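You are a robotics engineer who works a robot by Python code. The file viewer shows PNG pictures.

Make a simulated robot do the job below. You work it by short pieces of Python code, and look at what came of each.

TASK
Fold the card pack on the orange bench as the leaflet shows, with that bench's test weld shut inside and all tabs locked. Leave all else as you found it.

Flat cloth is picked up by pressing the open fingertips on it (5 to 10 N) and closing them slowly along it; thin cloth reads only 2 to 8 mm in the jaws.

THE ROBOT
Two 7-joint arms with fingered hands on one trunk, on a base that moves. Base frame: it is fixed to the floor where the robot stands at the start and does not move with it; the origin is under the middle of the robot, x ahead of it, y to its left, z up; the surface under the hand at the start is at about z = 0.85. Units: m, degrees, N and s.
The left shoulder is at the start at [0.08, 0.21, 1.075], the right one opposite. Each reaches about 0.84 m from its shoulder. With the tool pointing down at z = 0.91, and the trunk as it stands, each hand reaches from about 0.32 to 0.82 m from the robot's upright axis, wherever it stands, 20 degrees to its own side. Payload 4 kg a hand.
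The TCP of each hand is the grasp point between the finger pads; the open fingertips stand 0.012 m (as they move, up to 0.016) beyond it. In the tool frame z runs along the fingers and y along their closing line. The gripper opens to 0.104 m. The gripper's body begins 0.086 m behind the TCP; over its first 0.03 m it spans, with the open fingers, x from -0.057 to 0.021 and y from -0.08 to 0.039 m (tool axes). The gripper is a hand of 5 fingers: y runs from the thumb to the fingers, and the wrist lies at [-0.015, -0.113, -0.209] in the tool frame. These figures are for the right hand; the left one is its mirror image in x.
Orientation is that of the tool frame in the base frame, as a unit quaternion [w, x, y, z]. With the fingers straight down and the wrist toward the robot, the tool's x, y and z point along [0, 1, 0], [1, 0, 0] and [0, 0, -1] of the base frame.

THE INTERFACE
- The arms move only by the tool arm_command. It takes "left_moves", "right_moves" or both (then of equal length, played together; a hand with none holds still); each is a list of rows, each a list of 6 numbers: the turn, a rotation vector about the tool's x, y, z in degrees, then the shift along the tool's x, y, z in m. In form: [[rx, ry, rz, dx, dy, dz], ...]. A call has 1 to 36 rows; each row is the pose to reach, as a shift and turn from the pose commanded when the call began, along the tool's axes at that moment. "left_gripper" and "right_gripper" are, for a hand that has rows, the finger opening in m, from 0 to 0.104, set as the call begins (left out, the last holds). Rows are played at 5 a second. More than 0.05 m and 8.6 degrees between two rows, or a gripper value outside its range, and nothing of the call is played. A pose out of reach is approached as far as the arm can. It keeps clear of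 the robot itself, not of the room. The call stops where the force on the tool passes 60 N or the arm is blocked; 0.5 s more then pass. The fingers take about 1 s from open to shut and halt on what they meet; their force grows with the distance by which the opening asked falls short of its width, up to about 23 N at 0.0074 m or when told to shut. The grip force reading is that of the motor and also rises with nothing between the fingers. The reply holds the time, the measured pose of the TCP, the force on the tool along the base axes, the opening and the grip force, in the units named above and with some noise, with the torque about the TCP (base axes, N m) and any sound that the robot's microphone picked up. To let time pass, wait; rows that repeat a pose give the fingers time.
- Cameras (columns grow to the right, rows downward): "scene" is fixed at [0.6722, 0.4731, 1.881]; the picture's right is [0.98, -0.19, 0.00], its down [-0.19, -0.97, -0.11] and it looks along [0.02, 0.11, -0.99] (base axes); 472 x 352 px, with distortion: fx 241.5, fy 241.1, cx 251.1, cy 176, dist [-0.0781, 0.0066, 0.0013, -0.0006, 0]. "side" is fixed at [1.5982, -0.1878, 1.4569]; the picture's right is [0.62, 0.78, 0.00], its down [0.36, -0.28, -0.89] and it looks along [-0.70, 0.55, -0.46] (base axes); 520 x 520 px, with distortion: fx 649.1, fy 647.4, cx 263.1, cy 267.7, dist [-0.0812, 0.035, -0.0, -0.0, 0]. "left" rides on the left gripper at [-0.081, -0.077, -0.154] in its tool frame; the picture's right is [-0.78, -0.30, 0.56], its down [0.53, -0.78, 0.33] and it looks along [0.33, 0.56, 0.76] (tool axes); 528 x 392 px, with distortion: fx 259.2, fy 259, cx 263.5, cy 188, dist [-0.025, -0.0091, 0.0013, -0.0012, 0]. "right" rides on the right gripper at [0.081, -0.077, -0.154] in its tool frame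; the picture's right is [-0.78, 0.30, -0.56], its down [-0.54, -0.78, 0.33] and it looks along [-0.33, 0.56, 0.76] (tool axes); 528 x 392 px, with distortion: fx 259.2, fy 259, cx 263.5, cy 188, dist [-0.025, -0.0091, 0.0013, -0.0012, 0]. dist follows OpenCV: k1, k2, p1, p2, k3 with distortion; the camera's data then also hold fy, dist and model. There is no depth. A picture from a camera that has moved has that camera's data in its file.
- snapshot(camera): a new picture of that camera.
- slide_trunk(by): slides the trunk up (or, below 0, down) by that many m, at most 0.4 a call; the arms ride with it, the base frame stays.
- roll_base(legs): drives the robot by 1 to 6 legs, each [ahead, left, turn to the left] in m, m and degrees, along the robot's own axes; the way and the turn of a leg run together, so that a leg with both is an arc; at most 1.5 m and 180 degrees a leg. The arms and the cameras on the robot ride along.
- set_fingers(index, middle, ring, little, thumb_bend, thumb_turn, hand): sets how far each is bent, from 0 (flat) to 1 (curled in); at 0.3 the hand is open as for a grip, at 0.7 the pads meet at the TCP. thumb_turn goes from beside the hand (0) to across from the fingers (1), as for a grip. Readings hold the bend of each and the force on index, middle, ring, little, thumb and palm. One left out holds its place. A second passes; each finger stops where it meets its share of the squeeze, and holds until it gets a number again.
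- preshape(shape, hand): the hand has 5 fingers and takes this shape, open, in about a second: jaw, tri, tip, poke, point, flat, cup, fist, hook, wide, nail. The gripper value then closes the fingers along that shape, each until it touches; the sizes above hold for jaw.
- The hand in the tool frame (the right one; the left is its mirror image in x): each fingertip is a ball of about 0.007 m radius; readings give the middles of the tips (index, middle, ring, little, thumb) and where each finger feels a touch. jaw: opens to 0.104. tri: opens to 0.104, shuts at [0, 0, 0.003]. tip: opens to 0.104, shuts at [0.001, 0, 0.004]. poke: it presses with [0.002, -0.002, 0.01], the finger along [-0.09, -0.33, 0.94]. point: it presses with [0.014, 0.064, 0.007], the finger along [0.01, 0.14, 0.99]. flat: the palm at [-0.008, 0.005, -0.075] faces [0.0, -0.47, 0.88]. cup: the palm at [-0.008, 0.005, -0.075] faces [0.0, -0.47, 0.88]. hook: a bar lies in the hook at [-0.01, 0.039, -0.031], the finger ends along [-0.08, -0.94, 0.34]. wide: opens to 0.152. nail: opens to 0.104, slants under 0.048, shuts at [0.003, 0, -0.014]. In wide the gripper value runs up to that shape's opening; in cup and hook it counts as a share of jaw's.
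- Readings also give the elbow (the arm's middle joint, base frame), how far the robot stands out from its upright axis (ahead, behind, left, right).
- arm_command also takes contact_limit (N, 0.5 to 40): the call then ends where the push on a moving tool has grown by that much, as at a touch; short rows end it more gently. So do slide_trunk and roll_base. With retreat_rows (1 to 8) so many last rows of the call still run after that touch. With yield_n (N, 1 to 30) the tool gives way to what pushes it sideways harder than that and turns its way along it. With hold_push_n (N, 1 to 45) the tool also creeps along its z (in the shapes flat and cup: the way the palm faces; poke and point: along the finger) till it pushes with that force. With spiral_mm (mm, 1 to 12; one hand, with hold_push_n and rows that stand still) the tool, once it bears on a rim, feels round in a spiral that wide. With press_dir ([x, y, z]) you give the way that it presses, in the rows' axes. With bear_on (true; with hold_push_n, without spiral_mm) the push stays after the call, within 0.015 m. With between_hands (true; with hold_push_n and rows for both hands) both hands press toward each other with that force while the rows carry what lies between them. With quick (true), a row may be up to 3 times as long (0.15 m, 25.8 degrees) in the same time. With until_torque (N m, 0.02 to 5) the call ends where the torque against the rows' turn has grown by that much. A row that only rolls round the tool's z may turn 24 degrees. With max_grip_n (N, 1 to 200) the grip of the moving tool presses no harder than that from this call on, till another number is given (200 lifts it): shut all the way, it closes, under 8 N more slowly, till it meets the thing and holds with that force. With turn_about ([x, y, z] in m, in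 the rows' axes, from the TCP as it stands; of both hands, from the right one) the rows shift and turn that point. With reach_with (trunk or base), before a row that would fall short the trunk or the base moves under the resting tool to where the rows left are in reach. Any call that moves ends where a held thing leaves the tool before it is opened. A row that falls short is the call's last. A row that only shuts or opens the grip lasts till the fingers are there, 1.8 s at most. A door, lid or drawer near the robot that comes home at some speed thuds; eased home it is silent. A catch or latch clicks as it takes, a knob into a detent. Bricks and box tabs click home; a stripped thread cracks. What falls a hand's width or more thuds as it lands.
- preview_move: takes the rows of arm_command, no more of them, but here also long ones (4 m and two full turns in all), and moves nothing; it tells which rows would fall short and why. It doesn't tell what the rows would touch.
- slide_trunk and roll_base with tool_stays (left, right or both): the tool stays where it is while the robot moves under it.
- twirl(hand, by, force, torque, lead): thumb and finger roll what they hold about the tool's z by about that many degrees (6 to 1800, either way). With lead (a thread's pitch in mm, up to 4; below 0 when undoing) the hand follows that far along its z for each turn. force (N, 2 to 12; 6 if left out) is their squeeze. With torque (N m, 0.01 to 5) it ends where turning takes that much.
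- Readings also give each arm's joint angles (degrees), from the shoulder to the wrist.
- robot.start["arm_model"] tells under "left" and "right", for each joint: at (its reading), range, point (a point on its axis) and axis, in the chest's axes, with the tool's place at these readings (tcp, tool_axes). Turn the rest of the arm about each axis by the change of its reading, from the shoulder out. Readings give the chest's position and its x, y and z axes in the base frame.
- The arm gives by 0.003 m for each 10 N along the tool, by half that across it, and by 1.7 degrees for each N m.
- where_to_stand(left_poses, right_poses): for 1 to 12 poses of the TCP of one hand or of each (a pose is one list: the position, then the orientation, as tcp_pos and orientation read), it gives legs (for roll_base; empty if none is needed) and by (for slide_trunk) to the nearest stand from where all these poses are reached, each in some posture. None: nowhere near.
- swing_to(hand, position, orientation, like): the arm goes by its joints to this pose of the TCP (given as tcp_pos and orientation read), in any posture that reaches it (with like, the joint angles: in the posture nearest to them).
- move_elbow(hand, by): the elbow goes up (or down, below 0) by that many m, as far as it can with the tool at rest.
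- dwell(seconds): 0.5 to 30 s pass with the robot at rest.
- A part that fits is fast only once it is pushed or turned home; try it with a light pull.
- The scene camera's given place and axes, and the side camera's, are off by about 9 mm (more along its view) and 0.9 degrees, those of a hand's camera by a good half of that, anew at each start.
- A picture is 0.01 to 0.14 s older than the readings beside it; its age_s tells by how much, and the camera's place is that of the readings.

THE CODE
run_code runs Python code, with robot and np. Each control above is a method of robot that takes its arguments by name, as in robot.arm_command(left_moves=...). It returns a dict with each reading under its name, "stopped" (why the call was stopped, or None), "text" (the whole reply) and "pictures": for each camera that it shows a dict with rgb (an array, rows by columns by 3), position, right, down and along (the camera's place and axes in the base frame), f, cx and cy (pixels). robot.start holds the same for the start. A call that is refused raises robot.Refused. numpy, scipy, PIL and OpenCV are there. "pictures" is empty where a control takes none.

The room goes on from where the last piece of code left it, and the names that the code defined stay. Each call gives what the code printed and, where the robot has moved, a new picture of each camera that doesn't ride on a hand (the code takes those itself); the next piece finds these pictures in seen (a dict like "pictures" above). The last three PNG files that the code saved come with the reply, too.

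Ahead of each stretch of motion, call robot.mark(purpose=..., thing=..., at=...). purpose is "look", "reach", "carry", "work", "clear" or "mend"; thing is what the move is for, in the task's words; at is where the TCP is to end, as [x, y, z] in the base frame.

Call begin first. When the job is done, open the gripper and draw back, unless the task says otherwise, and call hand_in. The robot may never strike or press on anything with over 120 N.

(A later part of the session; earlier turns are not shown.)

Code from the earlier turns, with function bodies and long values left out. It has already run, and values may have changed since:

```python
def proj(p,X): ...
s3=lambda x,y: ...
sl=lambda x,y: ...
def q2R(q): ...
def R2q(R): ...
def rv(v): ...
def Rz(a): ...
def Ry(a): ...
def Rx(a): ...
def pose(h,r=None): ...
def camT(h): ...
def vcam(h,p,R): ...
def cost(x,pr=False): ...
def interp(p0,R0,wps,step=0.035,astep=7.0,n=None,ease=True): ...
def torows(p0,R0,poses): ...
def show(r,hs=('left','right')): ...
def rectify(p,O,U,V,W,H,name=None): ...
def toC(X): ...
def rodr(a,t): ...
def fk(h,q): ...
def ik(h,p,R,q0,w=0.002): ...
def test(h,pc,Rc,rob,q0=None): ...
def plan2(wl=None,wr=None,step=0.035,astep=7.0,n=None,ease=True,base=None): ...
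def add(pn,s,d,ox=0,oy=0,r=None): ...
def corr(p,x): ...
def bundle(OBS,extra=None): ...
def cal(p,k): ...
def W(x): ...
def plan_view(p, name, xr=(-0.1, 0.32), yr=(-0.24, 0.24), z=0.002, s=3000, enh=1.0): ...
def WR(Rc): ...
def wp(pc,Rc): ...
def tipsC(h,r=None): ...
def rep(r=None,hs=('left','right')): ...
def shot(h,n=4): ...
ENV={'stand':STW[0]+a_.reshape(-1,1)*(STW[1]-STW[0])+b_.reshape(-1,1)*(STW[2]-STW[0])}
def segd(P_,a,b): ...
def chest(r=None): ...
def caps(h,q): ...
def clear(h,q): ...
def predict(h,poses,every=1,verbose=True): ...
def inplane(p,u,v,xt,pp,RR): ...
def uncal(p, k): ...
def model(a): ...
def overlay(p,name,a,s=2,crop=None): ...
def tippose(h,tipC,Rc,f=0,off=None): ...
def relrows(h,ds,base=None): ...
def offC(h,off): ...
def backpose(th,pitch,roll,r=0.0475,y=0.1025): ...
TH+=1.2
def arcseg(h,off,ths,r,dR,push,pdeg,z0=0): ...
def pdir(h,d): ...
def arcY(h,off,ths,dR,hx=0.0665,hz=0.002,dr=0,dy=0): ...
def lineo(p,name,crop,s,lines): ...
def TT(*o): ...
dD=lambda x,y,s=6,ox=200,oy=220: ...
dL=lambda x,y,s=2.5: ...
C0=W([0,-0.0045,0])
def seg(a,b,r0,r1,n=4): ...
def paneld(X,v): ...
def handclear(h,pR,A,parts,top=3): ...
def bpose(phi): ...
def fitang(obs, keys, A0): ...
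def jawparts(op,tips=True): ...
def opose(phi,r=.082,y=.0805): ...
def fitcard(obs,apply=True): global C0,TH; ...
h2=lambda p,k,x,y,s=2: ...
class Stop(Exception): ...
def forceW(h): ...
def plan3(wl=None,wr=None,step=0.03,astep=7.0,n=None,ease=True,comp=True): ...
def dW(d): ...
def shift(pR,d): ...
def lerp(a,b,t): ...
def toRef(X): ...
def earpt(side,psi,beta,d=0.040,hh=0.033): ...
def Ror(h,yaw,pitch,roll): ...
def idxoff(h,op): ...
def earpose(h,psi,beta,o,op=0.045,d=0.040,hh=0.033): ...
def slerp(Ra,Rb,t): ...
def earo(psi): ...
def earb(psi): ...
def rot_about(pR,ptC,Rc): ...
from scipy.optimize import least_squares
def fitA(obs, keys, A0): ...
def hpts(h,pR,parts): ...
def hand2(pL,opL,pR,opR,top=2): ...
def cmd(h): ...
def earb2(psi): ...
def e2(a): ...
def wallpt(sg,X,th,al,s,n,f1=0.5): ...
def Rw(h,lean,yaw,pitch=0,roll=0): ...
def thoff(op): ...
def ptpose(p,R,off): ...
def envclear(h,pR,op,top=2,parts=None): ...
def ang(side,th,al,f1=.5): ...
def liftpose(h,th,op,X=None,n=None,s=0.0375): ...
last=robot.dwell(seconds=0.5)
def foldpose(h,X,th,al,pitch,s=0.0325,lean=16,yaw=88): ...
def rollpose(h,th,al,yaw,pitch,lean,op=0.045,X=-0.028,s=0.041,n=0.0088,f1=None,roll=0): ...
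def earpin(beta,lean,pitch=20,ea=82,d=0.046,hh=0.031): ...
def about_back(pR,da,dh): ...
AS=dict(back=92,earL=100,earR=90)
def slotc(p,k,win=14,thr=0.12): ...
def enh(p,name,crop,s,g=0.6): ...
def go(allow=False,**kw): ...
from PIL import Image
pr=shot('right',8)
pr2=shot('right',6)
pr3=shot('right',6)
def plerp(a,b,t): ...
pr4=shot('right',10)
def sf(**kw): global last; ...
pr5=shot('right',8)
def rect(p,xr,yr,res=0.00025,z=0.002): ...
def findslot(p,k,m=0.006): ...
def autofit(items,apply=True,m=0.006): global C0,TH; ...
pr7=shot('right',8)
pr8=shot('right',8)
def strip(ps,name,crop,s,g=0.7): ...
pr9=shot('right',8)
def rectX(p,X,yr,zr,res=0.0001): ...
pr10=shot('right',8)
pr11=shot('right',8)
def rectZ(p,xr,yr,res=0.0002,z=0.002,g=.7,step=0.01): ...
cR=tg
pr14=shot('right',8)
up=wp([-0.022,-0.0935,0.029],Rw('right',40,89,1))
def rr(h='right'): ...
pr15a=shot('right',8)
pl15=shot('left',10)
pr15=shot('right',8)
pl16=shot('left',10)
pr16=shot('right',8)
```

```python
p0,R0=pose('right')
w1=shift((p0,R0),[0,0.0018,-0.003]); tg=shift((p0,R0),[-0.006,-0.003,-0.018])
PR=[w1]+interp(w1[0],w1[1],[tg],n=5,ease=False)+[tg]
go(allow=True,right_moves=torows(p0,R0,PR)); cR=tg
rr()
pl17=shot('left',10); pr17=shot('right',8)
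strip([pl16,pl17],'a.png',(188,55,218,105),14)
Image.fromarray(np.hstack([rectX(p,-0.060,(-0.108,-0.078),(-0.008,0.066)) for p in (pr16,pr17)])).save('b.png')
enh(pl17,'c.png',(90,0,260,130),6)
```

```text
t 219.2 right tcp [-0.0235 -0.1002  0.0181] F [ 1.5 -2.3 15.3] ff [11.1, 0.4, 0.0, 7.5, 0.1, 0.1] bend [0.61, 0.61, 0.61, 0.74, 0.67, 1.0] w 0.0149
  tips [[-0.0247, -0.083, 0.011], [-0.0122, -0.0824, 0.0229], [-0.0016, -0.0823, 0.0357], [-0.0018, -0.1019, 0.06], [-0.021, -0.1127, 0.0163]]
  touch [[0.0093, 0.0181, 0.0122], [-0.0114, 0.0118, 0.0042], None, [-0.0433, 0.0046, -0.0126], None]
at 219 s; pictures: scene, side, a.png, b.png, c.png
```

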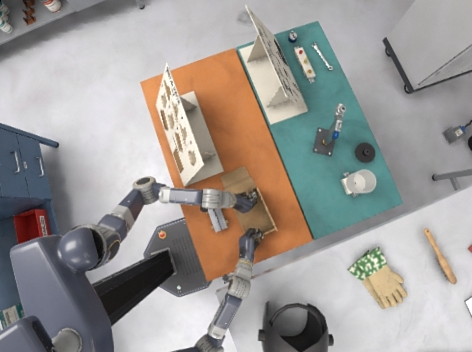

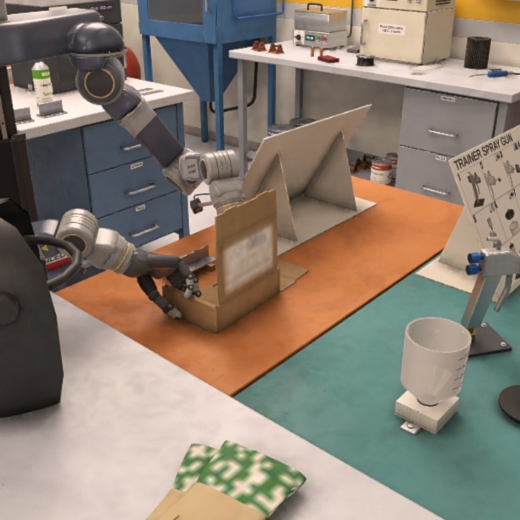

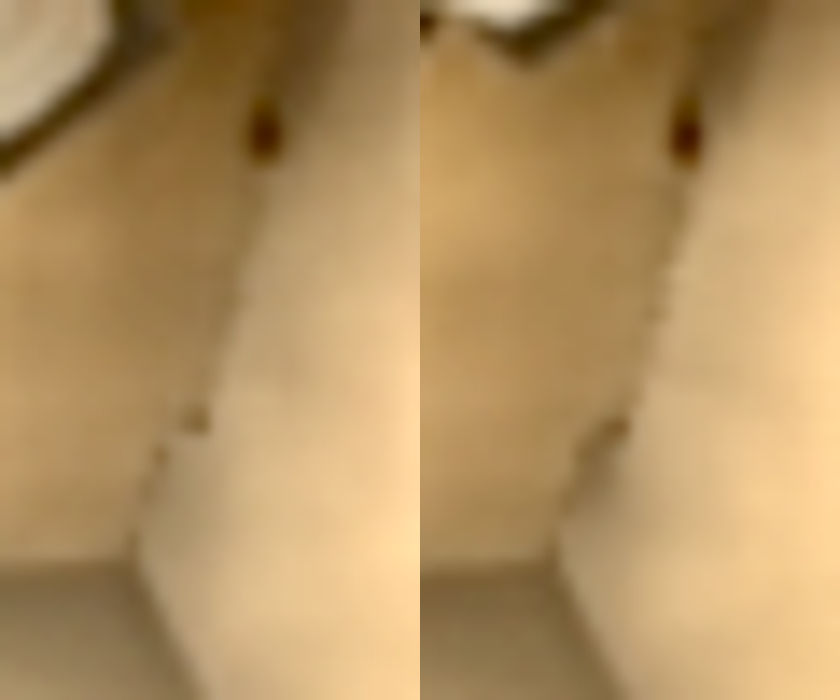

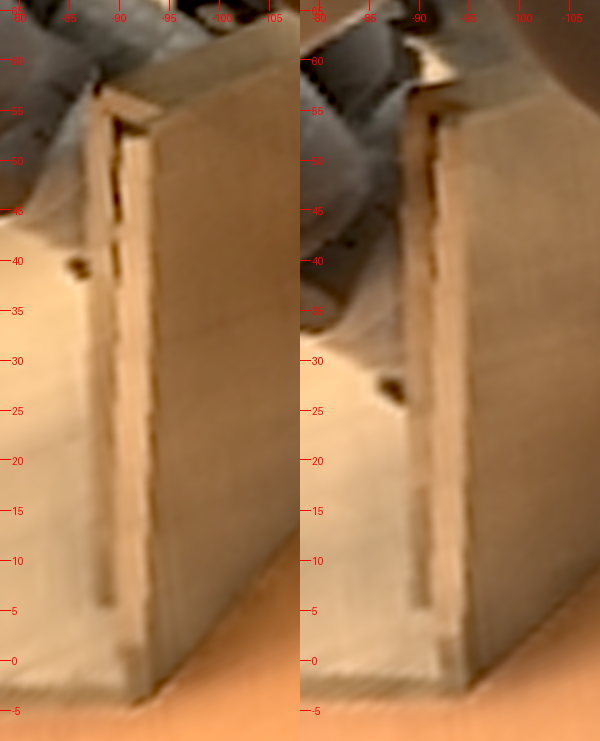

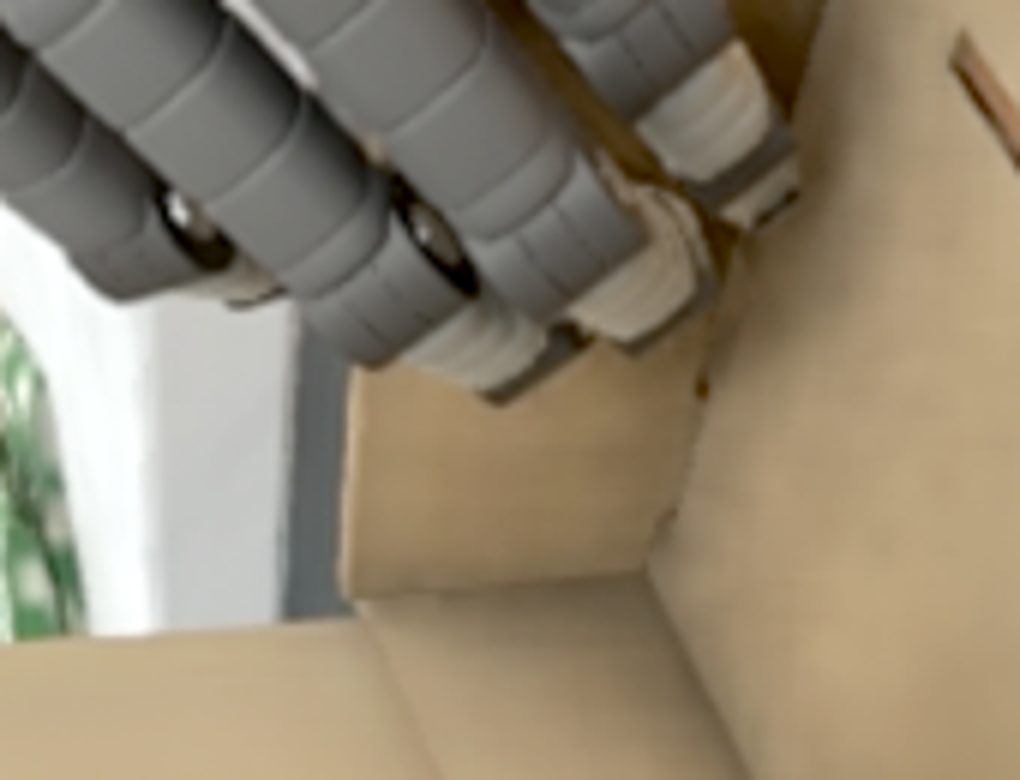

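```python
Csave=(C0.copy(),TH)
C0=np.array([0.6721,0.4426,0.8003]);TH=15.39
Image.fromarray(np.hstack([rectX(p,-0.0635,(-0.106,-0.082),(0.040,0.068),0.00007) for p in (pr,pr2,pr3)])).save('a.png')
r1=np.hstack([rectX(p,-0.0635,(-0.104,-0.082),(0.046,0.066),0.00007) for p in (pr4,pr5,pr7,pr8)])
r2=np.hstack([rectX(p,-0.0635,(-0.104,-0.082),(0.046,0.066),0.00007) for p in (pr9,pr10,pr11,pr15a)])
Image.fromarray(np.vstack([r1,r2])).save('b.png')
C0,TH=Csave
Image.fromarray(np.hstack([rectX(p,-0.0635,(-0.104,-0.082),(0.046,0.066),0.00007) for p in (pr16,pr17)])).save('c.png')
```

```text
at 219 s; pictures: a.png, b.png, c.png
```

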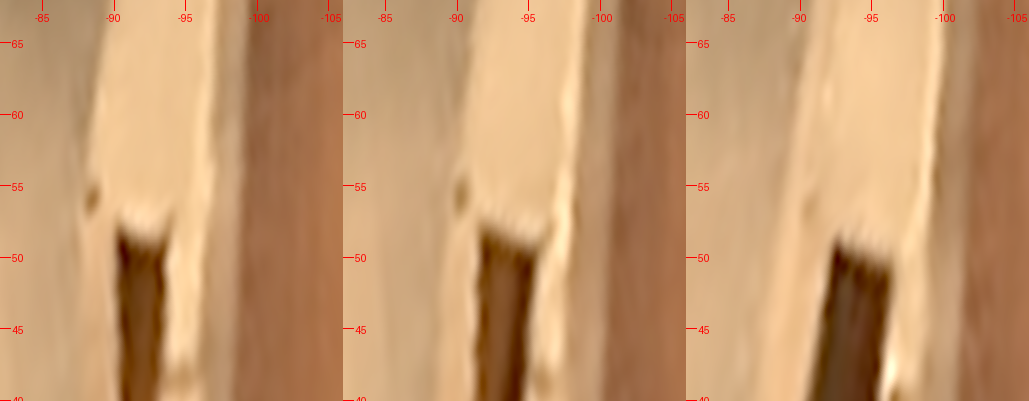

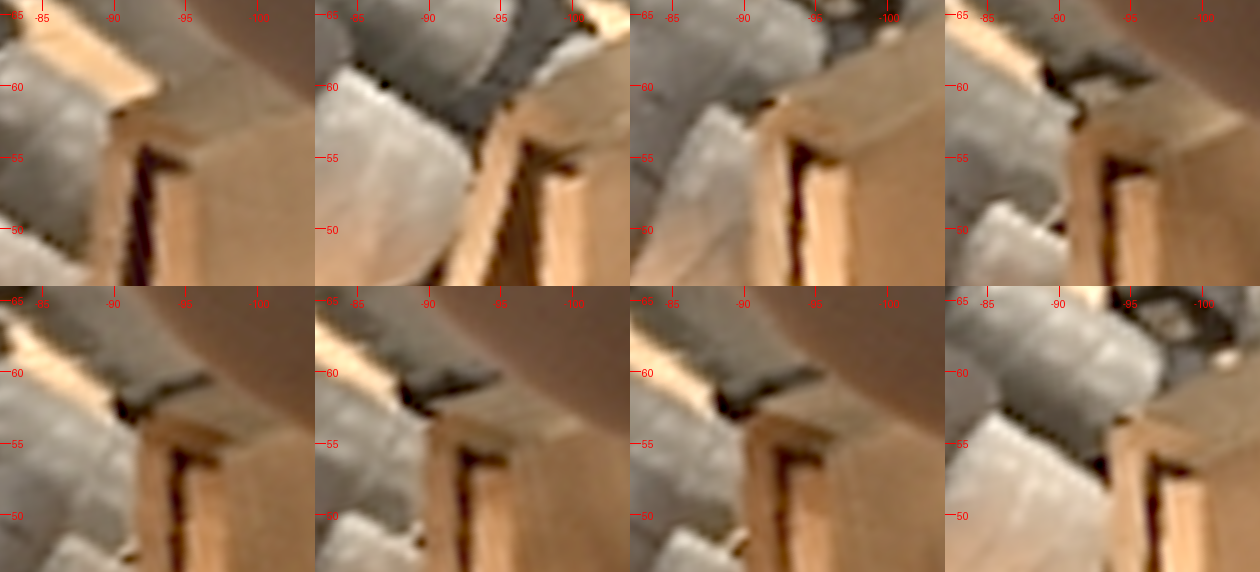

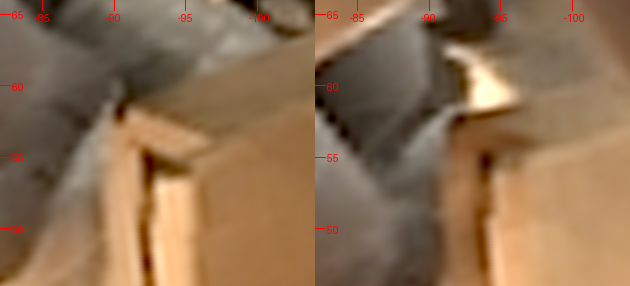

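```python
IDX0=np.array([0.006,0.007,0.004])
Rv=Rw('right',3,90,20)
hov=ptpose([-0.022,-0.0895,0.072],Rv,IDX0)
p0,R0=pose('right')
lit=np.array([-0.042,0.002,-0.014])
w1=shift((p0,R0),[0.001,0.0035,0.012])
w2=ptpose([0.010,-0.097,0.080],Rw('right',22,90,5),lit)
w3=ptpose([-0.022,-0.084,0.076],Rw('right',5,90,17),np.array([0.006,0.0185,0.004]))
PR=interp(cR[0],cR[1],[w1,w2,w3],step=0.02,astep=7)
print(len(PR)); _=predict('right',PR+[hov],2)
ft=np.array(last['right_fingertips'])
for q in PR+[hov]:
    print(toC(ft@q[1].T+q[0]).round(3)[[0,2,3,4]].tolist(),hand2(pose('left'),0.002,q,0.02)[0],handclear('right',q,AS,jawparts(0.02),1))
```

```text
8
1 [-0.023 -0.097  0.033] err 0.000 0.0 [ 25.  38. -67.  89.  45. -53. -63.] [(np.float64(0.044), 'elbow', 'white'), (np.float64(0.057), 'fore', 'white')]
3 [-0.024 -0.1    0.048] err 0.000 0.0 [ 18.  49. -63.  83.  54. -66. -55.] [(np.float64(0.047), 'fore', 'helmet'), (np.float64(0.055), 'elbow', 'white')]
5 [-0.02  -0.1    0.069] err 0.000 0.0 [  9.  60. -59.  71.  61. -78. -50.] [(np.float64(0.032), 'fore', 'helmet'), (np.float64(0.059), 'elbow', 'helmet')]
7 [-0.017 -0.101  0.086] err 0.000 0.0 [  2.  68. -58.  59.  65. -86. -48.] [(np.float64(0.028), 'fore', 'helmet'), (np.float64(0.05), 'elbow', 'helmet')]
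8 [-0.016 -0.095  0.078] err 0.000 0.0 [ -2.  69. -59.  54.  65. -87. -48.] [(np.float64(0.036), 'fore', 'helmet'), (np.float64(0.057), 'elbow', 'helmet')]
[[-0.024, -0.081, 0.012], [-0.001, -0.08, 0.036], [-0.001, -0.1, 0.061], [-0.02, -0.111, 0.017]] (0.063, 'idx_up', 'ring_up') [(0.003, 'idx_tip', 'base')]
[[-0.024, -0.08, 0.026], [0.0, -0.079, 0.05], [0.001, -0.099, 0.074], [-0.02, -0.11, 0.031]] (0.062, 'idx_up', 'ring_up') [(0.013, 'ring_tip', 'earR')]
[[-0.025, -0.082, 0.033], [0.002, -0.08, 0.054], [0.005, -0.099, 0.079], [-0.021, -0.111, 0.039]] (0.062, 'idx_up', 'mid_up') [(0.014, 'mid_tip', 'earR')]
[[-0.026, -0.083, 0.04], [0.003, -0.081, 0.058], [0.009, -0.099, 0.082], [-0.022, -0.112, 0.047]] (0.062, 'little_up', 'little_up') [(0.015, 'mid_tip', 'earR')]
[[-0.026, -0.084, 0.049], [0.005, -0.082, 0.063], [0.013, -0.099, 0.088], [-0.021, -0.113, 0.057]] (0.059, 'little_up', 'little_up') [(0.019, 'mid_tip', 'earR')]
[[-0.024, -0.085, 0.06], [0.008, -0.082, 0.071], [0.018, -0.097, 0.096], [-0.019, -0.113, 0.069]] (0.056, 'little_up', 'little_up') [(0.024, 'mid_tip', 'earR')]
[[-0.023, -0.085, 0.07], [0.01, -0.083, 0.078], [0.023, -0.097, 0.103], [-0.017, -0.113, 0.081]] (0.055, 'little_up', 'little_up') [(0.028, 'ring_tip', 'earR')]
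[[-0.022, -0.086, 0.076], [0.011, -0.083, 0.082], [0.025, -0.096, 0.106], [-0.016, -0.113, 0.087]] (0.055, 'little_up', 'little_up') [(0.03, 'little_tip', 'lid')]
[[-0.022, -0.08, 0.068], [0.012, -0.078, 0.073], [0.027, -0.089, 0.097], [-0.016, -0.107, 0.08]] (0.046, 'little_up', 'little_up') [(0.026, 'ring_tip', 'earR')]
at 219 s; pictures: none, as the robot has not moved
```

```python
Rv=Rw('right',8,90,25)
hov=ptpose([-0.022,-0.0895,0.070],Rv,IDX0)
IO=np.array([0.006,0.0185,0.004])
w1=ptpose([-0.024,-0.079,0.026],R0,IO)
w2=ptpose([-0.024,-0.0785,0.052],Rw('right',20,90,6),IO)
w3=ptpose([-0.022,-0.079,0.076],Rw('right',11,90,19),IO)
PR=interp(cR[0],cR[1],[w1,w2,w3],step=0.02,astep=7)
print(len(PR)); _=predict('right',PR+[hov],2)
for q in PR+[hov]:
    print(toC(ft@q[1].T+q[0]).round(3)[[0,2,3,4]].tolist())
robot.mark(purpose='mend',thing='tabs of the right inner wall',at=[float(v) for v in hov[0]])
go(right_moves=torows(cR[0],cR[1],PR))
rr()
go(right_moves=torows(w3[0],w3[1],interp(w3[0],w3[1],[hov],n=3)),right_gripper=0.0,max_grip_n=200); cR=hov
rr()
pl18=shot('left',10); pr18=shot('right',8)
overlay(pr18,'b.png',ang('R',90,180,0.38),6,(170,130,350,270))
overlay(pl18,'c.png',ang('R',90,180,0.38),5,(60,0,270,150))
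```

```text
10
1 [-0.019 -0.098  0.025] err 0.000 0.0 [ 28.  40. -69.  85.  59. -51. -82.] [(np.float64(0.034), 'cam', 'white'), (np.float64(0.046), 'fore', 'helmet')]
3 [-0.019 -0.097  0.041] err 0.000 0.0 [ 24.  46. -66.  83.  62. -57. -75.] [(np.float64(0.038), 'fore', 'helmet'), (np.float64(0.05), 'elbow', 'white')]
5 [-0.02  -0.097  0.053] err 0.000 0.0 [ 18.  52. -64.  80.  59. -65. -59.] [(np.float64(0.038), 'fore', 'helmet'), (np.float64(0.067), 'elbow', 'white')]
7 [-0.019 -0.096  0.07 ] err 0.000 0.0 [ 10.  60. -63.  74.  60. -75. -48.] [(np.float64(0.036), 'fore', 'helmet'), (np.float64(0.058), 'elbow', 'helmet')]
9 [-0.018 -0.095  0.087] err 0.000 0.0 [  4.  68. -63.  66.  62. -83. -44.] [(np.float64(0.036), 'fore', 'helmet'), (np.float64(0.047), 'elbow', 'helmet')]
10 [-0.017 -0.094  0.077] err 0.000 0.0 [ -1.  70. -64.  59.  62. -86. -43.] [(np.float64(0.043), 'fore', 'helmet'), (np.float64(0.056), 'elbow', 'helmet')]
[[-0.024, -0.082, 0.007], [-0.001, -0.08, 0.032], [0.001, -0.099, 0.056], [-0.019, -0.111, 0.013]]
[[-0.024, -0.081, 0.018], [-0.001, -0.076, 0.042], [0.002, -0.095, 0.067], [-0.015, -0.11, 0.023]]
[[-0.023, -0.08, 0.027], [-0.0, -0.074, 0.051], [0.005, -0.093, 0.076], [-0.013, -0.108, 0.033]]
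[[-0.023, -0.08, 0.033], [0.002, -0.075, 0.055], [0.007, -0.093, 0.08], [-0.014, -0.109, 0.039]]
[[-0.023, -0.08, 0.039], [0.004, -0.076, 0.059], [0.01, -0.094, 0.084], [-0.016, -0.109, 0.045]]
[[-0.024, -0.08, 0.045], [0.005, -0.077, 0.063], [0.013, -0.094, 0.088], [-0.017, -0.109, 0.052]]
[[-0.024, -0.08, 0.051], [0.007, -0.078, 0.066], [0.015, -0.095, 0.091], [-0.019, -0.109, 0.058]]
[[-0.023, -0.08, 0.061], [0.008, -0.078, 0.074], [0.018, -0.093, 0.099], [-0.018, -0.109, 0.07]]
[[-0.022, -0.08, 0.071], [0.01, -0.078, 0.081], [0.02, -0.091, 0.108], [-0.018, -0.108, 0.082]]
[[-0.022, -0.081, 0.076], [0.011, -0.078, 0.085], [0.022, -0.09, 0.112], [-0.017, -0.108, 0.088]]
[[-0.021, -0.081, 0.065], [0.012, -0.078, 0.073], [0.024, -0.087, 0.099], [-0.016, -0.107, 0.08]]
t 221.7 right tcp [-0.0216 -0.0954  0.0878] F [0.1 1.  0.4] ff [0.1, 0.1, 0.0, 0.0, 0.0, 0.0] bend [0.61, 0.61, 0.61, 0.74, 0.67, 1.0] w 0.0153
  tips [[-0.0275, -0.0804, 0.0772], [-0.0087, -0.0796, 0.0808], [0.0069, -0.0784, 0.0863], [0.0131, -0.0897, 0.1103], [-0.0221, -0.1061, 0.0887]]
  touch None
t 223.5 right tcp [-0.0204 -0.0962  0.0767] F [1.1 0.6 1.4] ff [0.1, 0.1, 0.0, 0.0, 0.1, 0.1] bend [0.68, 0.71, 0.71, 0.71, 0.7, 1.0] w 0.0
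  tips [[-0.0231, -0.0911, 0.0692], [-0.0078, -0.0942, 0.073], [0.0079, -0.0938, 0.0795], [0.0219, -0.0873, 0.0914], [-0.0189, -0.0941, 0.0753]]
  touch None
at 224 s; pictures: scene, side, b.png, c.png
```

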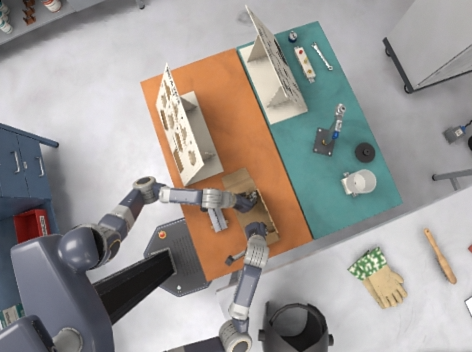

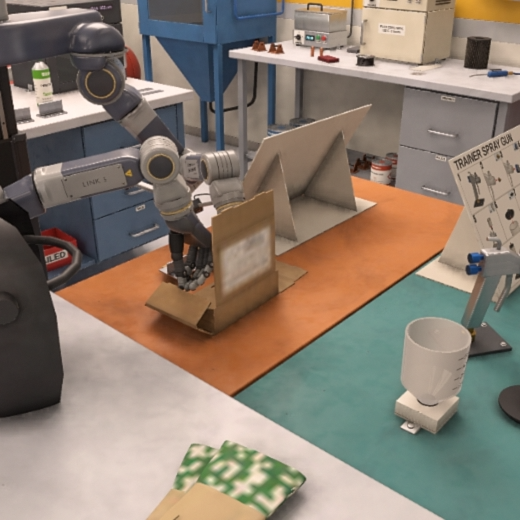

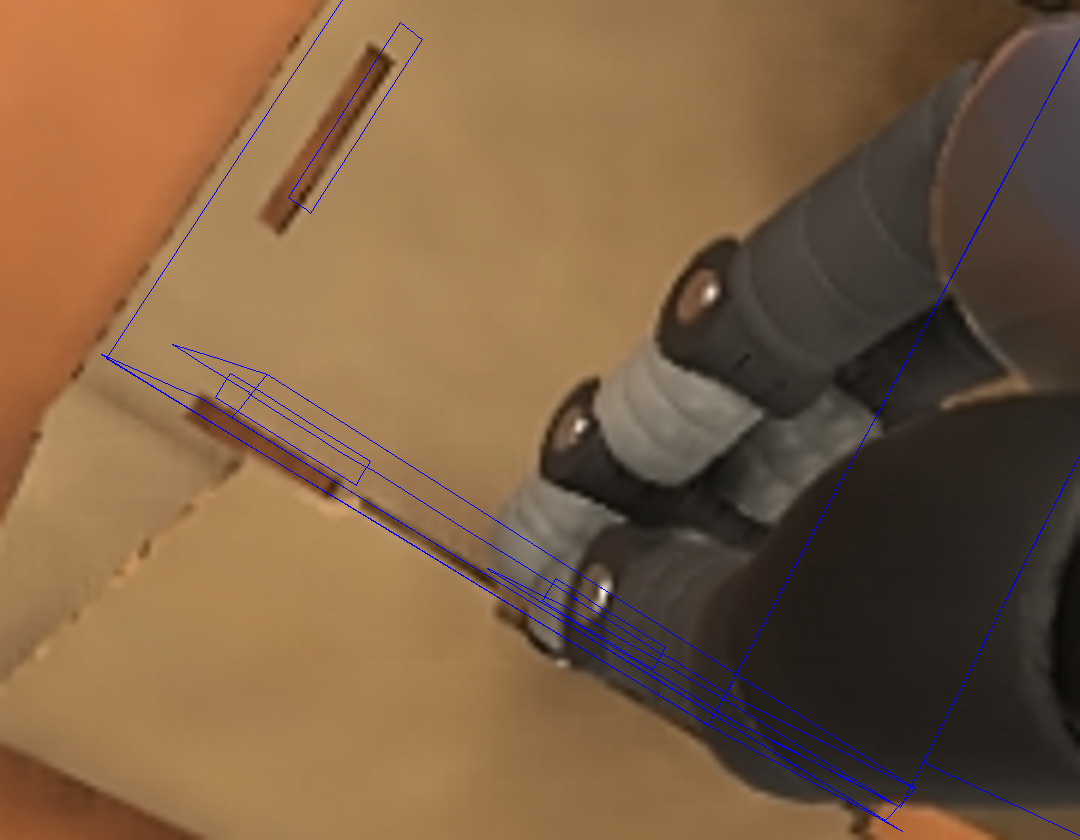

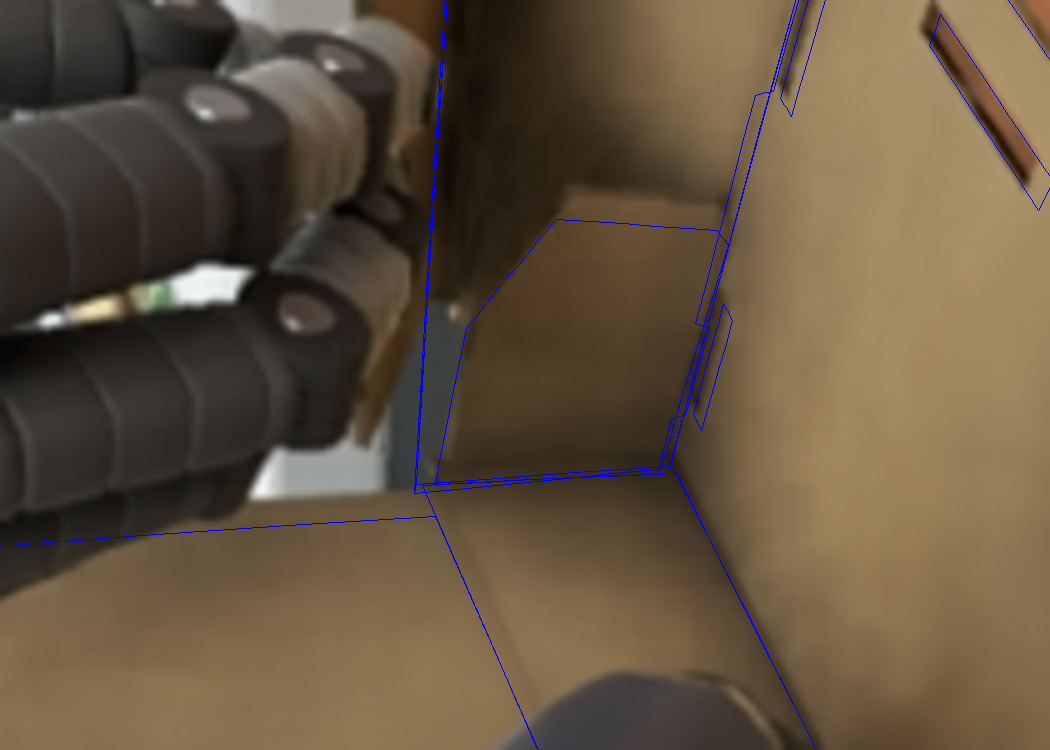

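```python
autofit([(pl18,['FL','FR','L1'])],m=0.009)
autofit([(pr18,['FR','R1'])],apply=False,m=0.009)
pd18=shot('side',6)
A=ang('R',35,125,0.3)
overlay(pr18,'a.png',A,3,(110,110,420,392))
overlay(pl18,'b.png',A,5,(60,0,270,150))
overlay(pd18,'c.png',A,7,(130,230,280,350))
```

```text
FL [ 0.6 -4.9] score 0.24
FR [ 0.1 -3.6] score 0.23
L1 [ 0.6 -5.9] score 0.24
moved [ 0.0003 -0.0051 -0.3426] res mm [-0.1  0.1 -0.1 -1.1  0.2  1. ]
C0 [0.6722 0.4401 0.8003] TH 13.839793150488793
FR [-1.9 -0.9] score 0.24
R1 [-2.1  0.1] score 0.24
moved [-0.0022 -0.0002  0.1669] res mm [-0.2  0.5  0.2 -0.5]
at 224 s; pictures: a.png, b.png, c.png
```

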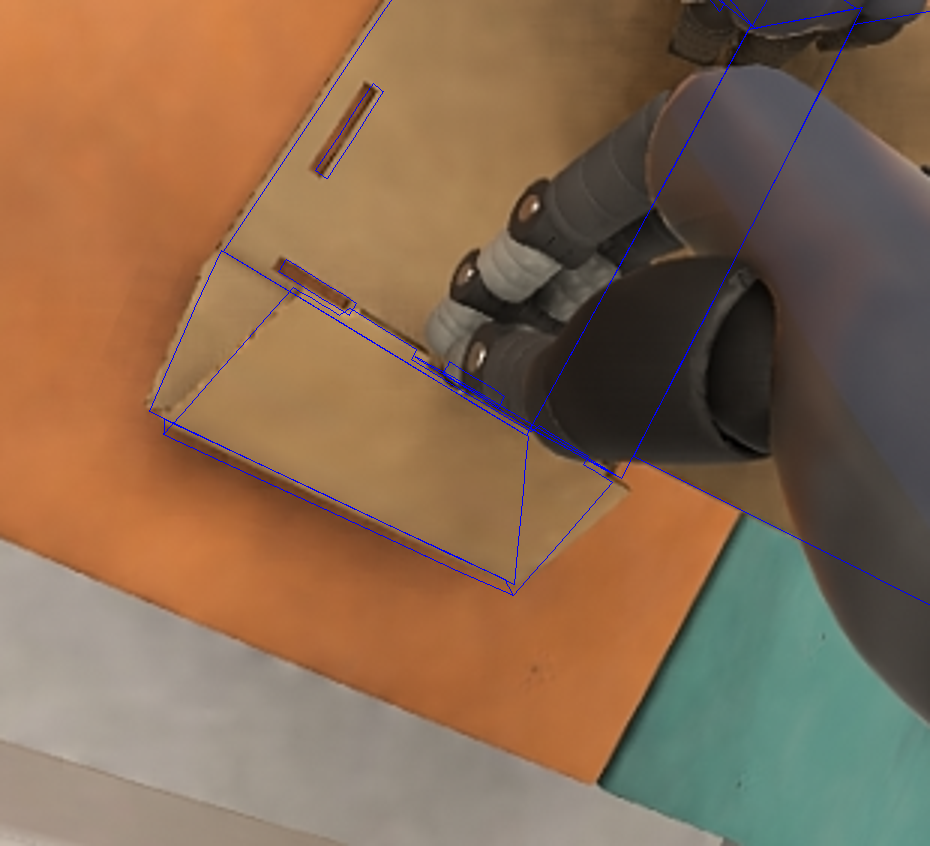

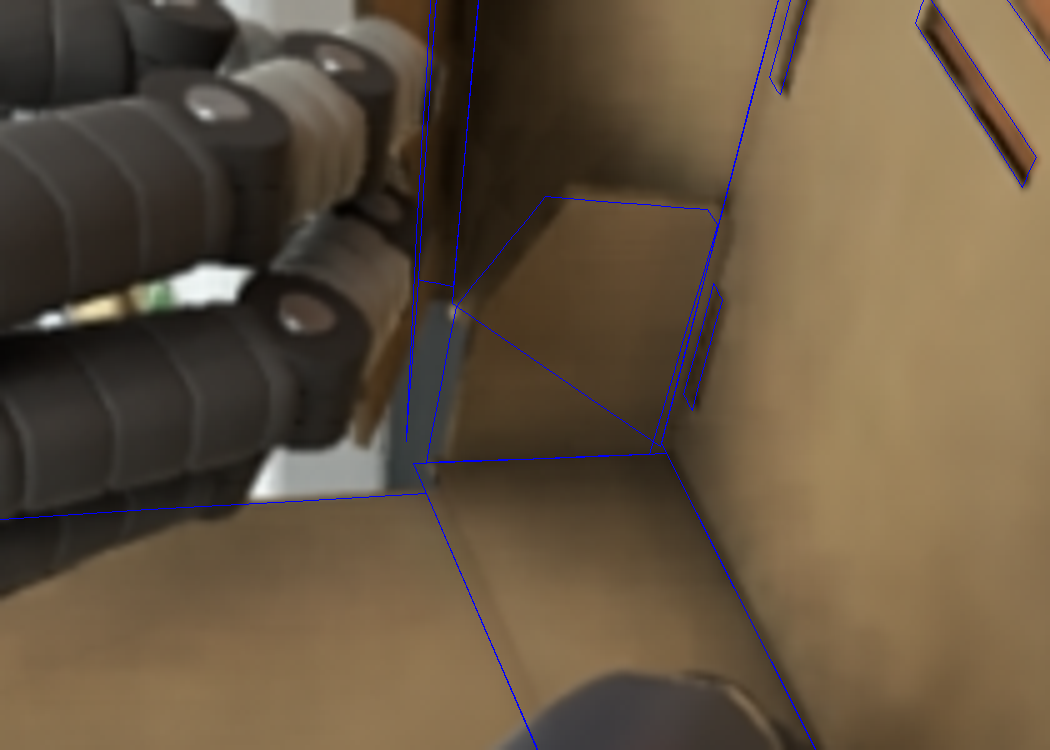

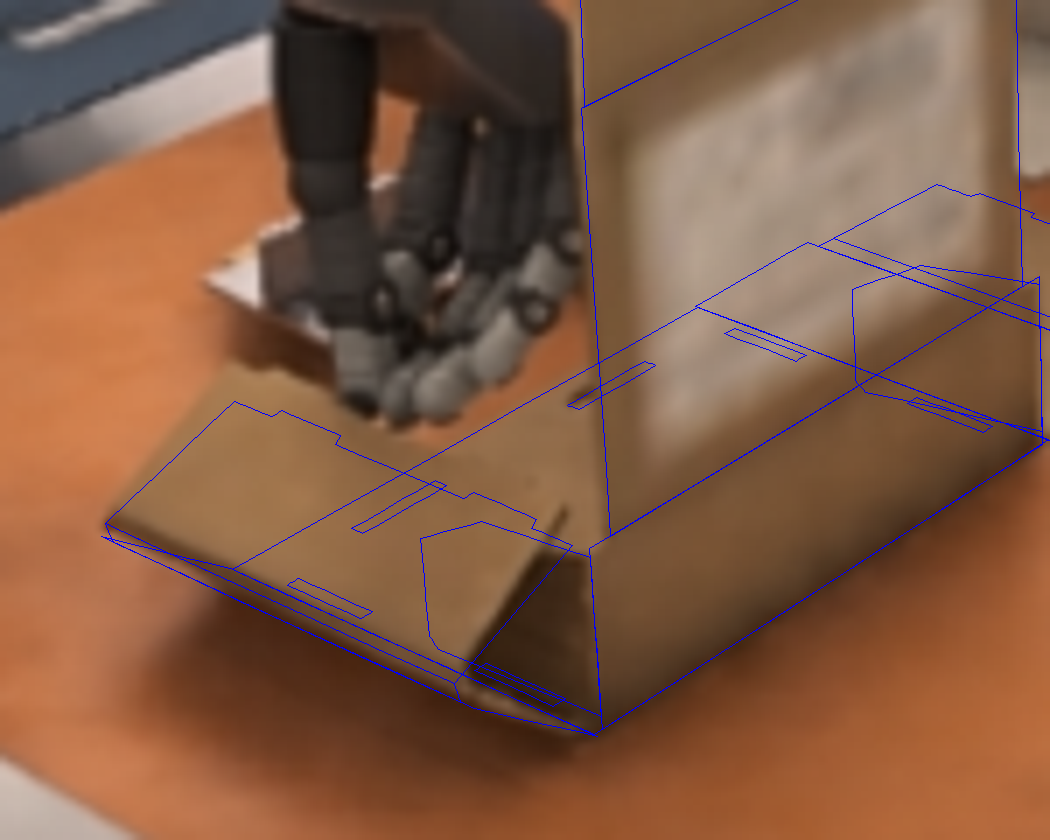

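```python
print(ENV if len(str(ENV))<900 else list(ENV))
print(robot.start['arm_model']['right'].keys() if isinstance(robot.start['arm_model']['right'],dict) else type(robot.start['arm_model']['right']))
obs=[(pr18,'iR',0,110+ 165/3-.5,110+418/3-.5)]
TO_=np.array([0,-0.0095,0.002])
for lean,yaw,pitch in [(8,90,25),(12,88,20),(16,88,15),(20,88,15),(20,88,22),(12,60,18),(8,45,15),(15,70,15)]:
    ps=[ptpose([0.0,y,z],Rw('right',lean,yaw,pitch),TO_) for y,z in [(-0.143,0.06),(-0.142,0.047),(-0.125,0.056),(-0.11,0.058)]]
    q=predict('right',ps,verbose=False)
    wr=toC(ps[-1][0]+ps[-1][1]@np.array([-0.015,-0.113,-0.209]))
    print(lean,yaw,pitch,'wrist',wr.round(3),q[1].round(0),[(round(float(a),3),b,c) for a,b,c in clear('right',q[1])],[(round(float(a),3),b,c) for a,b,c in clear('right',q[-1])][:1],envclear('right',ps[1],0.004,1))
```

```text
{'stand': array([[0.5384, 0.6506, 1.0625],
       [0.5333, 0.6496, 1.0535],
       [0.5283, 0.6486, 1.0445],
       ...,
       [0.3606, 0.8322, 0.8181],
       [0.3555, 0.8312, 0.8091],
       [0.3505, 0.8302, 0.8001]], shape=(450, 3)), 'helmet': array([[0.6467, 0.1078, 0.848 ],
       [0.6467, 0.1078, 0.8724],
       [0.6467, 0.1078, 0.8969],
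       ...,
       [0.7981, 0.1482, 1.043 ],
       [0.8218, 0.1522, 1.043 ],
       [0.6311, 0.0191, 1.008 ]], shape=(367, 3)), 'white': array([[ 0.4667,  0.1539,  0.851 ],
       [ 0.4701,  0.1337,  0.851 ],
       [ 0.4735,  0.1134,  0.851 ],
       ...,
       [ 1.0961, -0.0951,  0.851 ],
       [ 1.0995, -0.1153,  0.851 ],
       [ 1.1029, -0.1356,  0.851 ]], shape=(600, 3))}
dict_keys(['at', 'range', 'point', 'axis', 'slides', 'tcp', 'tool_axes'])
8 90 25 wrist [-0.018 -0.115  0.293] [  4.  67. -66.  57.  61. -82. -49.] [(0.023, 'fore', 'helmet'), (0.045, 'elbow', 'helmet')] [(0.036, 'fore', 'helmet')] [(0.029, 'idx_tip', 'bench')]
12 88 20 wrist [-0.035 -0.136  0.29 ] [  9.  64. -65.  65.  60. -78. -47.] [(0.018, 'fore', 'helmet'), (0.048, 'elbow', 'helmet')] [(0.032, 'fore', 'helmet')] [(0.03, 'idx_tip', 'bench')]
16 88 15 wrist [-0.051 -0.156  0.283] [ 13.  60. -65.  71.  59. -74. -49.] [(0.016, 'fore', 'helmet'), (0.061, 'elbow', 'helmet')] [(0.03, 'fore', 'helmet')] [(0.032, 'idx_tip', 'bench')]
20 88 15 wrist [-0.066 -0.156  0.279] [ 15.  58. -66.  75.  55. -71. -48.] [(0.023, 'fore', 'helmet'), (0.069, 'elbow', 'helmet')] [(0.036, 'fore', 'helmet')] [(0.031, 'idx_tip', 'bench')]
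20 88 22 wrist [-0.067 -0.127  0.283] [ 12.  61. -69.  73.  51. -74. -42.] [(0.032, 'fore', 'helmet'), (0.054, 'elbow', 'helmet')] [(0.043, 'fore', 'helmet')] [(0.029, 'idx_tip', 'bench')]
12 60 18 wrist [-0.052 -0.146  0.285] [ 11.  59. -62.  70.  49. -75. -19.] [(0.024, 'fore', 'helmet'), (0.061, 'elbow', 'helmet')] [(0.037, 'fore', 'helmet')] [(0.033, 'idx_tip', 'bench')]
8 45 15 wrist [-0.053 -0.153  0.283] [ 12.  57. -60.  71.  45. -75.  -5.] [(0.025, 'fore', 'helmet'), (0.068, 'elbow', 'helmet')] [(0.038, 'fore', 'helmet')] [(0.034, 'idx_tip', 'bench')]
15 70 15 wrist [-0.061 -0.158  0.28 ] [ 14.  57. -63.  74.  51. -72. -31.] [(0.023, 'fore', 'helmet'), (0.07, 'elbow', 'helmet')] [(0.036, 'fore', 'helmet')] [(0.033, 'idx_tip', 'bench')]
at 224 s; pictures: none, as the robot has not moved
```

```python
def fitYZ(obs,x0):
    def f(v): return np.concatenate([np.ravel(proj(p,W(np.array([X,v[0],v[1]]))))-[u,w] for p,X,u,w in obs])
    s=least_squares(f,x0,x_scale=0.001); print(s.x.round(4),s.fun.round(1)); return s.x
cr=lambda x,y,x0,y0,s:(x0+x/s-.5,y0+y/s-.5)
fitYZ([(pr18,-.0635,*cr(165,418,110,110,3)),(pr18,.0635,*cr(515,582,110,110,3)),(pd18,-.0635,*cr(107,523,130,230,7)),(pd18,.0635,*cr(466,672,130,230,7))],[-.14,.04])
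fitYZ([(pr18,-.0605,*cr(297,291,110,110,3)),(pr18,.0605,*cr(630,490,110,110,3)),(pd18,-.0605,*cr(232,368,130,230,7)),(pd18,.0605,*cr(570,510,130,230,7)),(pl18,.0605,*cr(360,445,60,0,5))],[-.1,.06])
enh(pr18,'a.png',(150,185,230,265),12)
enh(pd18,'b.png',(175,290,225,340),18)
rr('left')
```

```text
[-0.1409  0.0378] [ 1.3  0.5  0.5  0.6  1.   0.1 -0.1  1.9]
[-0.0973  0.065 ] [ 2.9  0.9 -0.3  0.4  0.2  1.   0.   1.   0.4 -0.6]
t 223.5 left tcp [0.0144 0.0884 0.0234] F [-0.8 -0.9  2.3] ff [9.7, 2.6, 0.1, 0.1, 12.0, 0.1] bend [0.7, 0.71, 0.71, 0.72, 0.68, 1.0] w 0.0002
  tips [[0.0124, 0.0861, 0.017], [0.0254, 0.0861, 0.0268], [0.0372, 0.0844, 0.0388], [0.0434, 0.0828, 0.0561], [0.0131, 0.0986, 0.024]]
  touch [[-0.0063, 0.0003, 0.0059], [0.0111, -0.0006, 0.0037], None, None, [0.0, -0.0044, 0.0002]]
at 224 s; pictures: a.png, b.png
```

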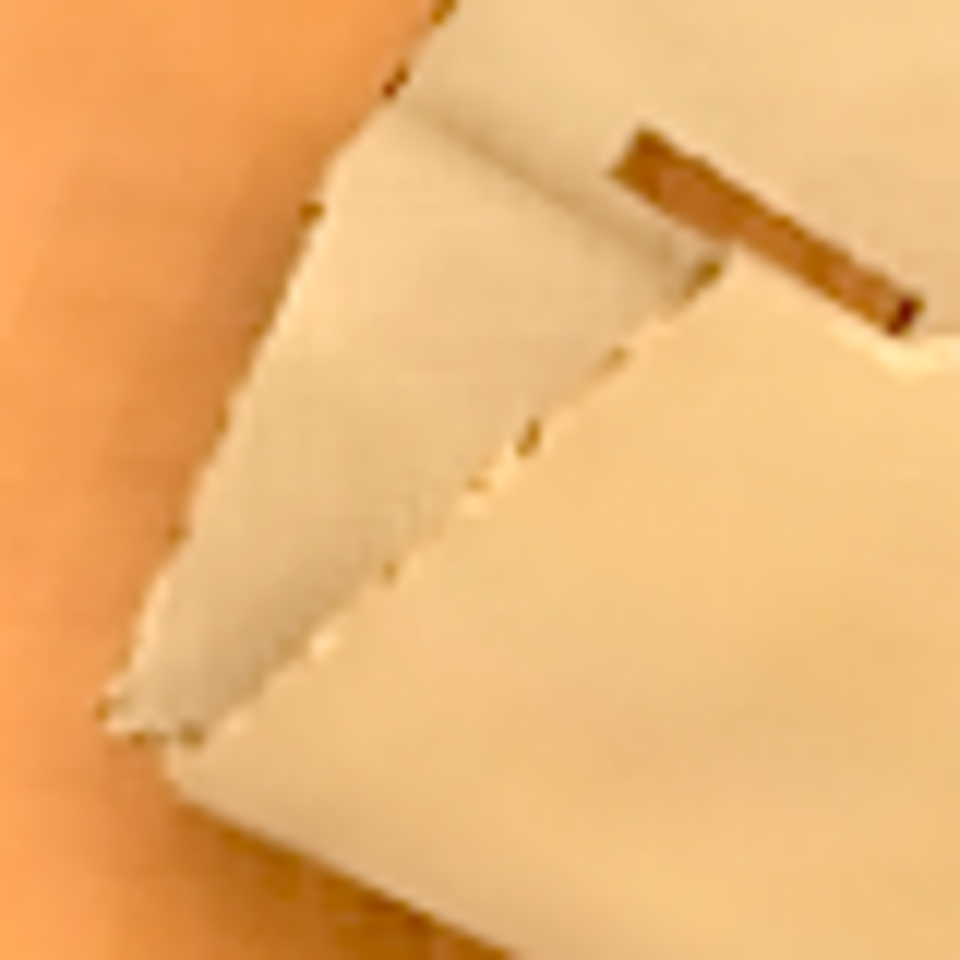

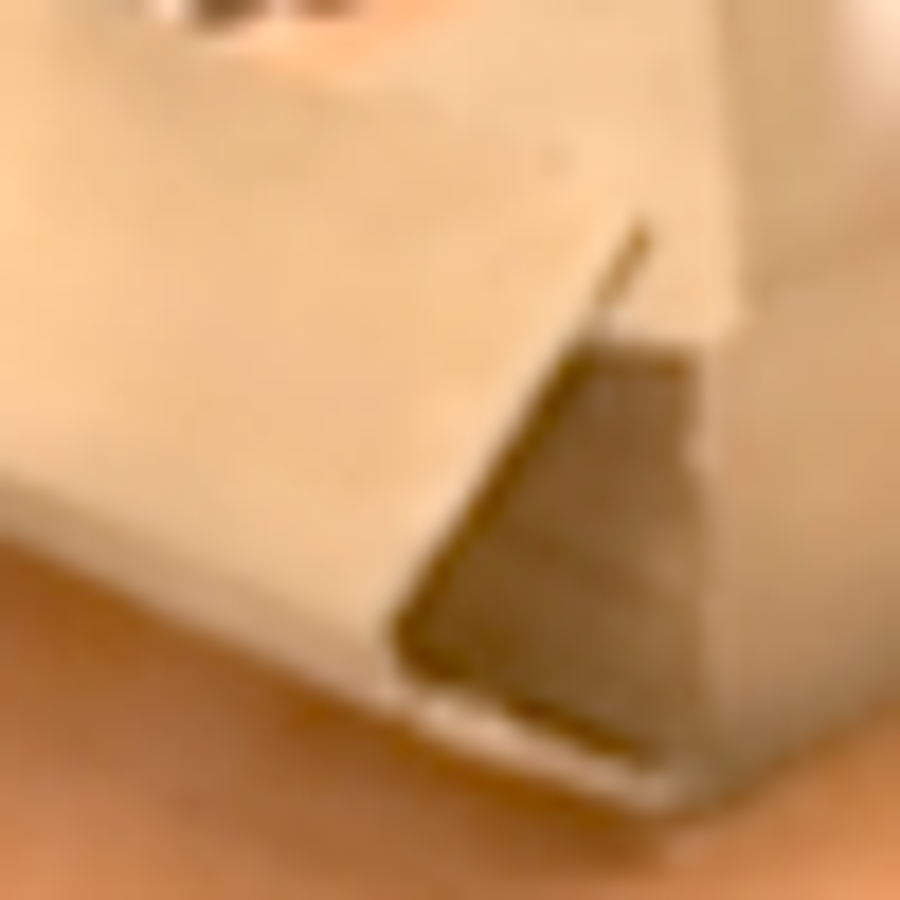

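```python
OPT=0.05
def apex(th,a1,sg=-1):
    q=np.array([0.098,0.001])+0.0542*e2(th)+0.0065*e2(th+a1); return np.array([sg*q[0],q[1]])
def thpose(yz,nel,roll,X=-0.035,lean=12,yaw=10,push=0.0,pdir=None,h='right'):
    sg=-1 if h=='right' else 1
    n=np.array([sg*np.cos(np.radians(nel)),np.sin(np.radians(nel))])
    c=np.array(yz)+n*0.0087
    if push:
        d=np.array([-sg*np.cos(np.radians(pdir)),-np.sin(np.radians(pdir))]); c=c+d*push
    return ptpose([X,c[0],c[1]],Rw(h,lean,yaw,0,roll),thoff(OPT))
print(apex(36,38))
T0=thpose([-0.1415,0.0375],58,26,push=-0.008,pdir=58)
print('wrist',toC(T0[0]+T0[1]@np.array([-0.015,-0.113,-0.209])))
up=wp([-0.018,-0.102,0.098],Rw('right',9,66,17,7))
up2=wp([-0.012,-0.130,0.085],Rw('right',11,30,5,19))
PR=interp(cR[0],cR[1],[up,up2,T0],step=0.025,astep=8)
print(len(PR)); _=predict('right',PR,2)
A=ang('R',36,112,0.33)
for q in PR: print(envclear('right',q,OPT,1),hand2(pose('left'),0.002,q,OPT)[0],handclear('right',q,A,jawparts(OPT),2))
arc=[thpose([-0.1415,0.0375],58,26,push=0.002,pdir=40),thpose(apex(46,48),68,16,push=0.003,pdir=45),thpose(apex(55,54),80,6,push=0.0035,pdir=55),thpose(apex(63,58),90,-4,push=0.004,pdir=66)]
for q,(th,al) in zip(arc,[(36,114),(46,120),(55,120),(63,120)]): print(envclear('right',q,OPT,1),handclear('right',q,ang('R',th,al,0.42),jawparts(OPT),3))
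_=predict('right',PR+arc,len(PR)+2)
```

```text
[-0.1436  0.0391]
wrist [-0.147  -0.2691  0.2098]
13
1 [-0.017 -0.094  0.086] err 0.000 0.0 [  4.  67. -62.  65.  61. -83. -35.] [(np.float64(0.032), 'fore', 'helmet'), (np.float64(0.045), 'elbow', 'helmet')]
3 [-0.018 -0.101  0.097] err 0.000 0.0 [ 11.  62. -59.  74.  59. -79. -24.] [(np.float64(0.024), 'fore', 'helmet'), (np.float64(0.052), 'elbow', 'helmet')]
5 [-0.016 -0.111  0.094] err 0.000 0.0 [ 17.  55. -57.  81.  55. -73. -15.] [(np.float64(0.021), 'fore', 'helmet'), (np.float64(0.066), 'wrist', 'helmet')]
7 [-0.014 -0.122  0.089] err 0.000 0.0 [ 22.  46. -55.  87.  49. -67.  -6.] [(np.float64(0.021), 'fore', 'helmet'), (np.float64(0.031), 'wrist', 'helmet')]
9 [-0.011 -0.132  0.082] err 0.000 0.0 [ 26.  37. -53.  92.  42. -61.   3.] [(np.float64(0.015), 'wrist', 'helmet'), (np.float64(0.022), 'fore', 'helmet')]
11 [-0.006 -0.144  0.067] err 0.000 0.0 [ 28.  28. -50.  93.  34. -55.  13.] [(np.float64(0.017), 'wrist', 'helmet'), (np.float64(0.026), 'fore', 'helmet')]
12 [-0.005 -0.147  0.063] err 0.000 0.0 [ 28.  26. -50.  94.  32. -53.  15.] [(np.float64(0.018), 'wrist', 'helmet'), (np.float64(0.029), 'fore', 'helmet')]
[(0.056, 'idx_tip', 'bench')] (0.04, 'little_up', 'little_up') [(0.022, 'th', 'iR'), (0.028, 'little_up', 'lid')]
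[(0.064, 'idx_tip', 'bench')] (0.049, 'little_up', 'mid_up') [(0.023, 'little_up', 'lid'), (0.026, 'little_tip', 'lid')]
[(0.072, 'idx_tip', 'bench')] (0.056, 'little_up', 'idx_up') [(0.018, 'little_up', 'lid'), (0.023, 'little_tip', 'lid')]
[(0.081, 'idx_tip', 'bench')] (0.063, 'little_up', 'idx_up') [(0.014, 'little_up', 'lid'), (0.021, 'little_tip', 'lid')]
[(np.float64(0.074), 'wrist', 'helmet')] (0.071, 'little_up', 'idx_up') [(0.01, 'little_up', 'lid'), (0.021, 'little_tip', 'lid')]
[(np.float64(0.056), 'wrist', 'helmet')] (0.081, 'little_up', 'idx_up') [(0.01, 'little_up', 'lid'), (0.018, 'mid_tip', 'iR')]
[(np.float64(0.042), 'wrist', 'helmet')] (0.092, 'little_up', 'idx_up') [(0.016, 'mid_tip', 'iR'), (0.019, 'idx_tip', 'iR')]
[(np.float64(0.032), 'wrist', 'helmet')] (0.102, 'little_up', 'idx_up') [(0.016, 'mid_tip', 'iR'), (0.017, 'idx_tip', 'iR')]
[(np.float64(0.028), 'wrist', 'helmet')] (0.112, 'little_up', 'idx_up') [(0.016, 'idx_tip', 'iR'), (0.018, 'mid_tip', 'iR')]
[(np.float64(0.029), 'wrist', 'helmet')] (0.123, 'little_up', 'idx_tip') [(0.016, 'idx_tip', 'iR'), (0.019, 'th', 'iR')]
[(np.float64(0.033), 'wrist', 'helmet')] (0.133, 'little_up', 'idx_tip') [(0.013, 'th', 'iR'), (0.015, 'idx_tip', 'iR')]
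[(np.float64(0.034), 'wrist', 'helmet')] (0.143, 'little_up', 'idx_tip') [(0.008, 'th', 'iR'), (0.014, 'idx_tip', 'iR')]
[(np.float64(0.036), 'wrist', 'helmet')] (0.149, 'little_up', 'idx_tip') [(0.005, 'th', 'iR'), (0.014, 'idx_tip', 'iR')]
[(0.036, 'th', 'bench')] [(-0.004, 'th', 'sR'), (0.005, 'idx_tip', 'iR'), (0.007, 'mid_tip', 'iR')]
[(0.044, 'th', 'bench')] [(-0.003, 'th', 'sR'), (0.01, 'idx_tip', 'iR'), (0.01, 'mid_tip', 'iR')]
[(0.049, 'th', 'bench')] [(-0.004, 'th', 'iR'), (0.009, 'idx_tip', 'iR'), (0.009, 'mid_tip', 'iR')]
[(0.052, 'th', 'bench')] [(-0.005, 'th', 'iR'), (0.008, 'idx_tip', 'iR'), (0.009, 'mid_tip', 'iR')]
14 [-0.005 -0.132  0.063] err 0.000 0.0 [ 20.  30. -51.  95.  17. -60.  25.] [(np.float64(0.053), 'elbow', 'white'), (np.float64(0.055), 'fore', 'white')]
16 [-0.004 -0.112  0.069] err 0.000 0.0 [  6.  40. -55.  90.  -0. -77.  36.] [(np.float64(0.03), 'elbow', 'white'), (np.float64(0.049), 'fore', 'white')]
at 224 s; pictures: none, as the robot has not moved
```

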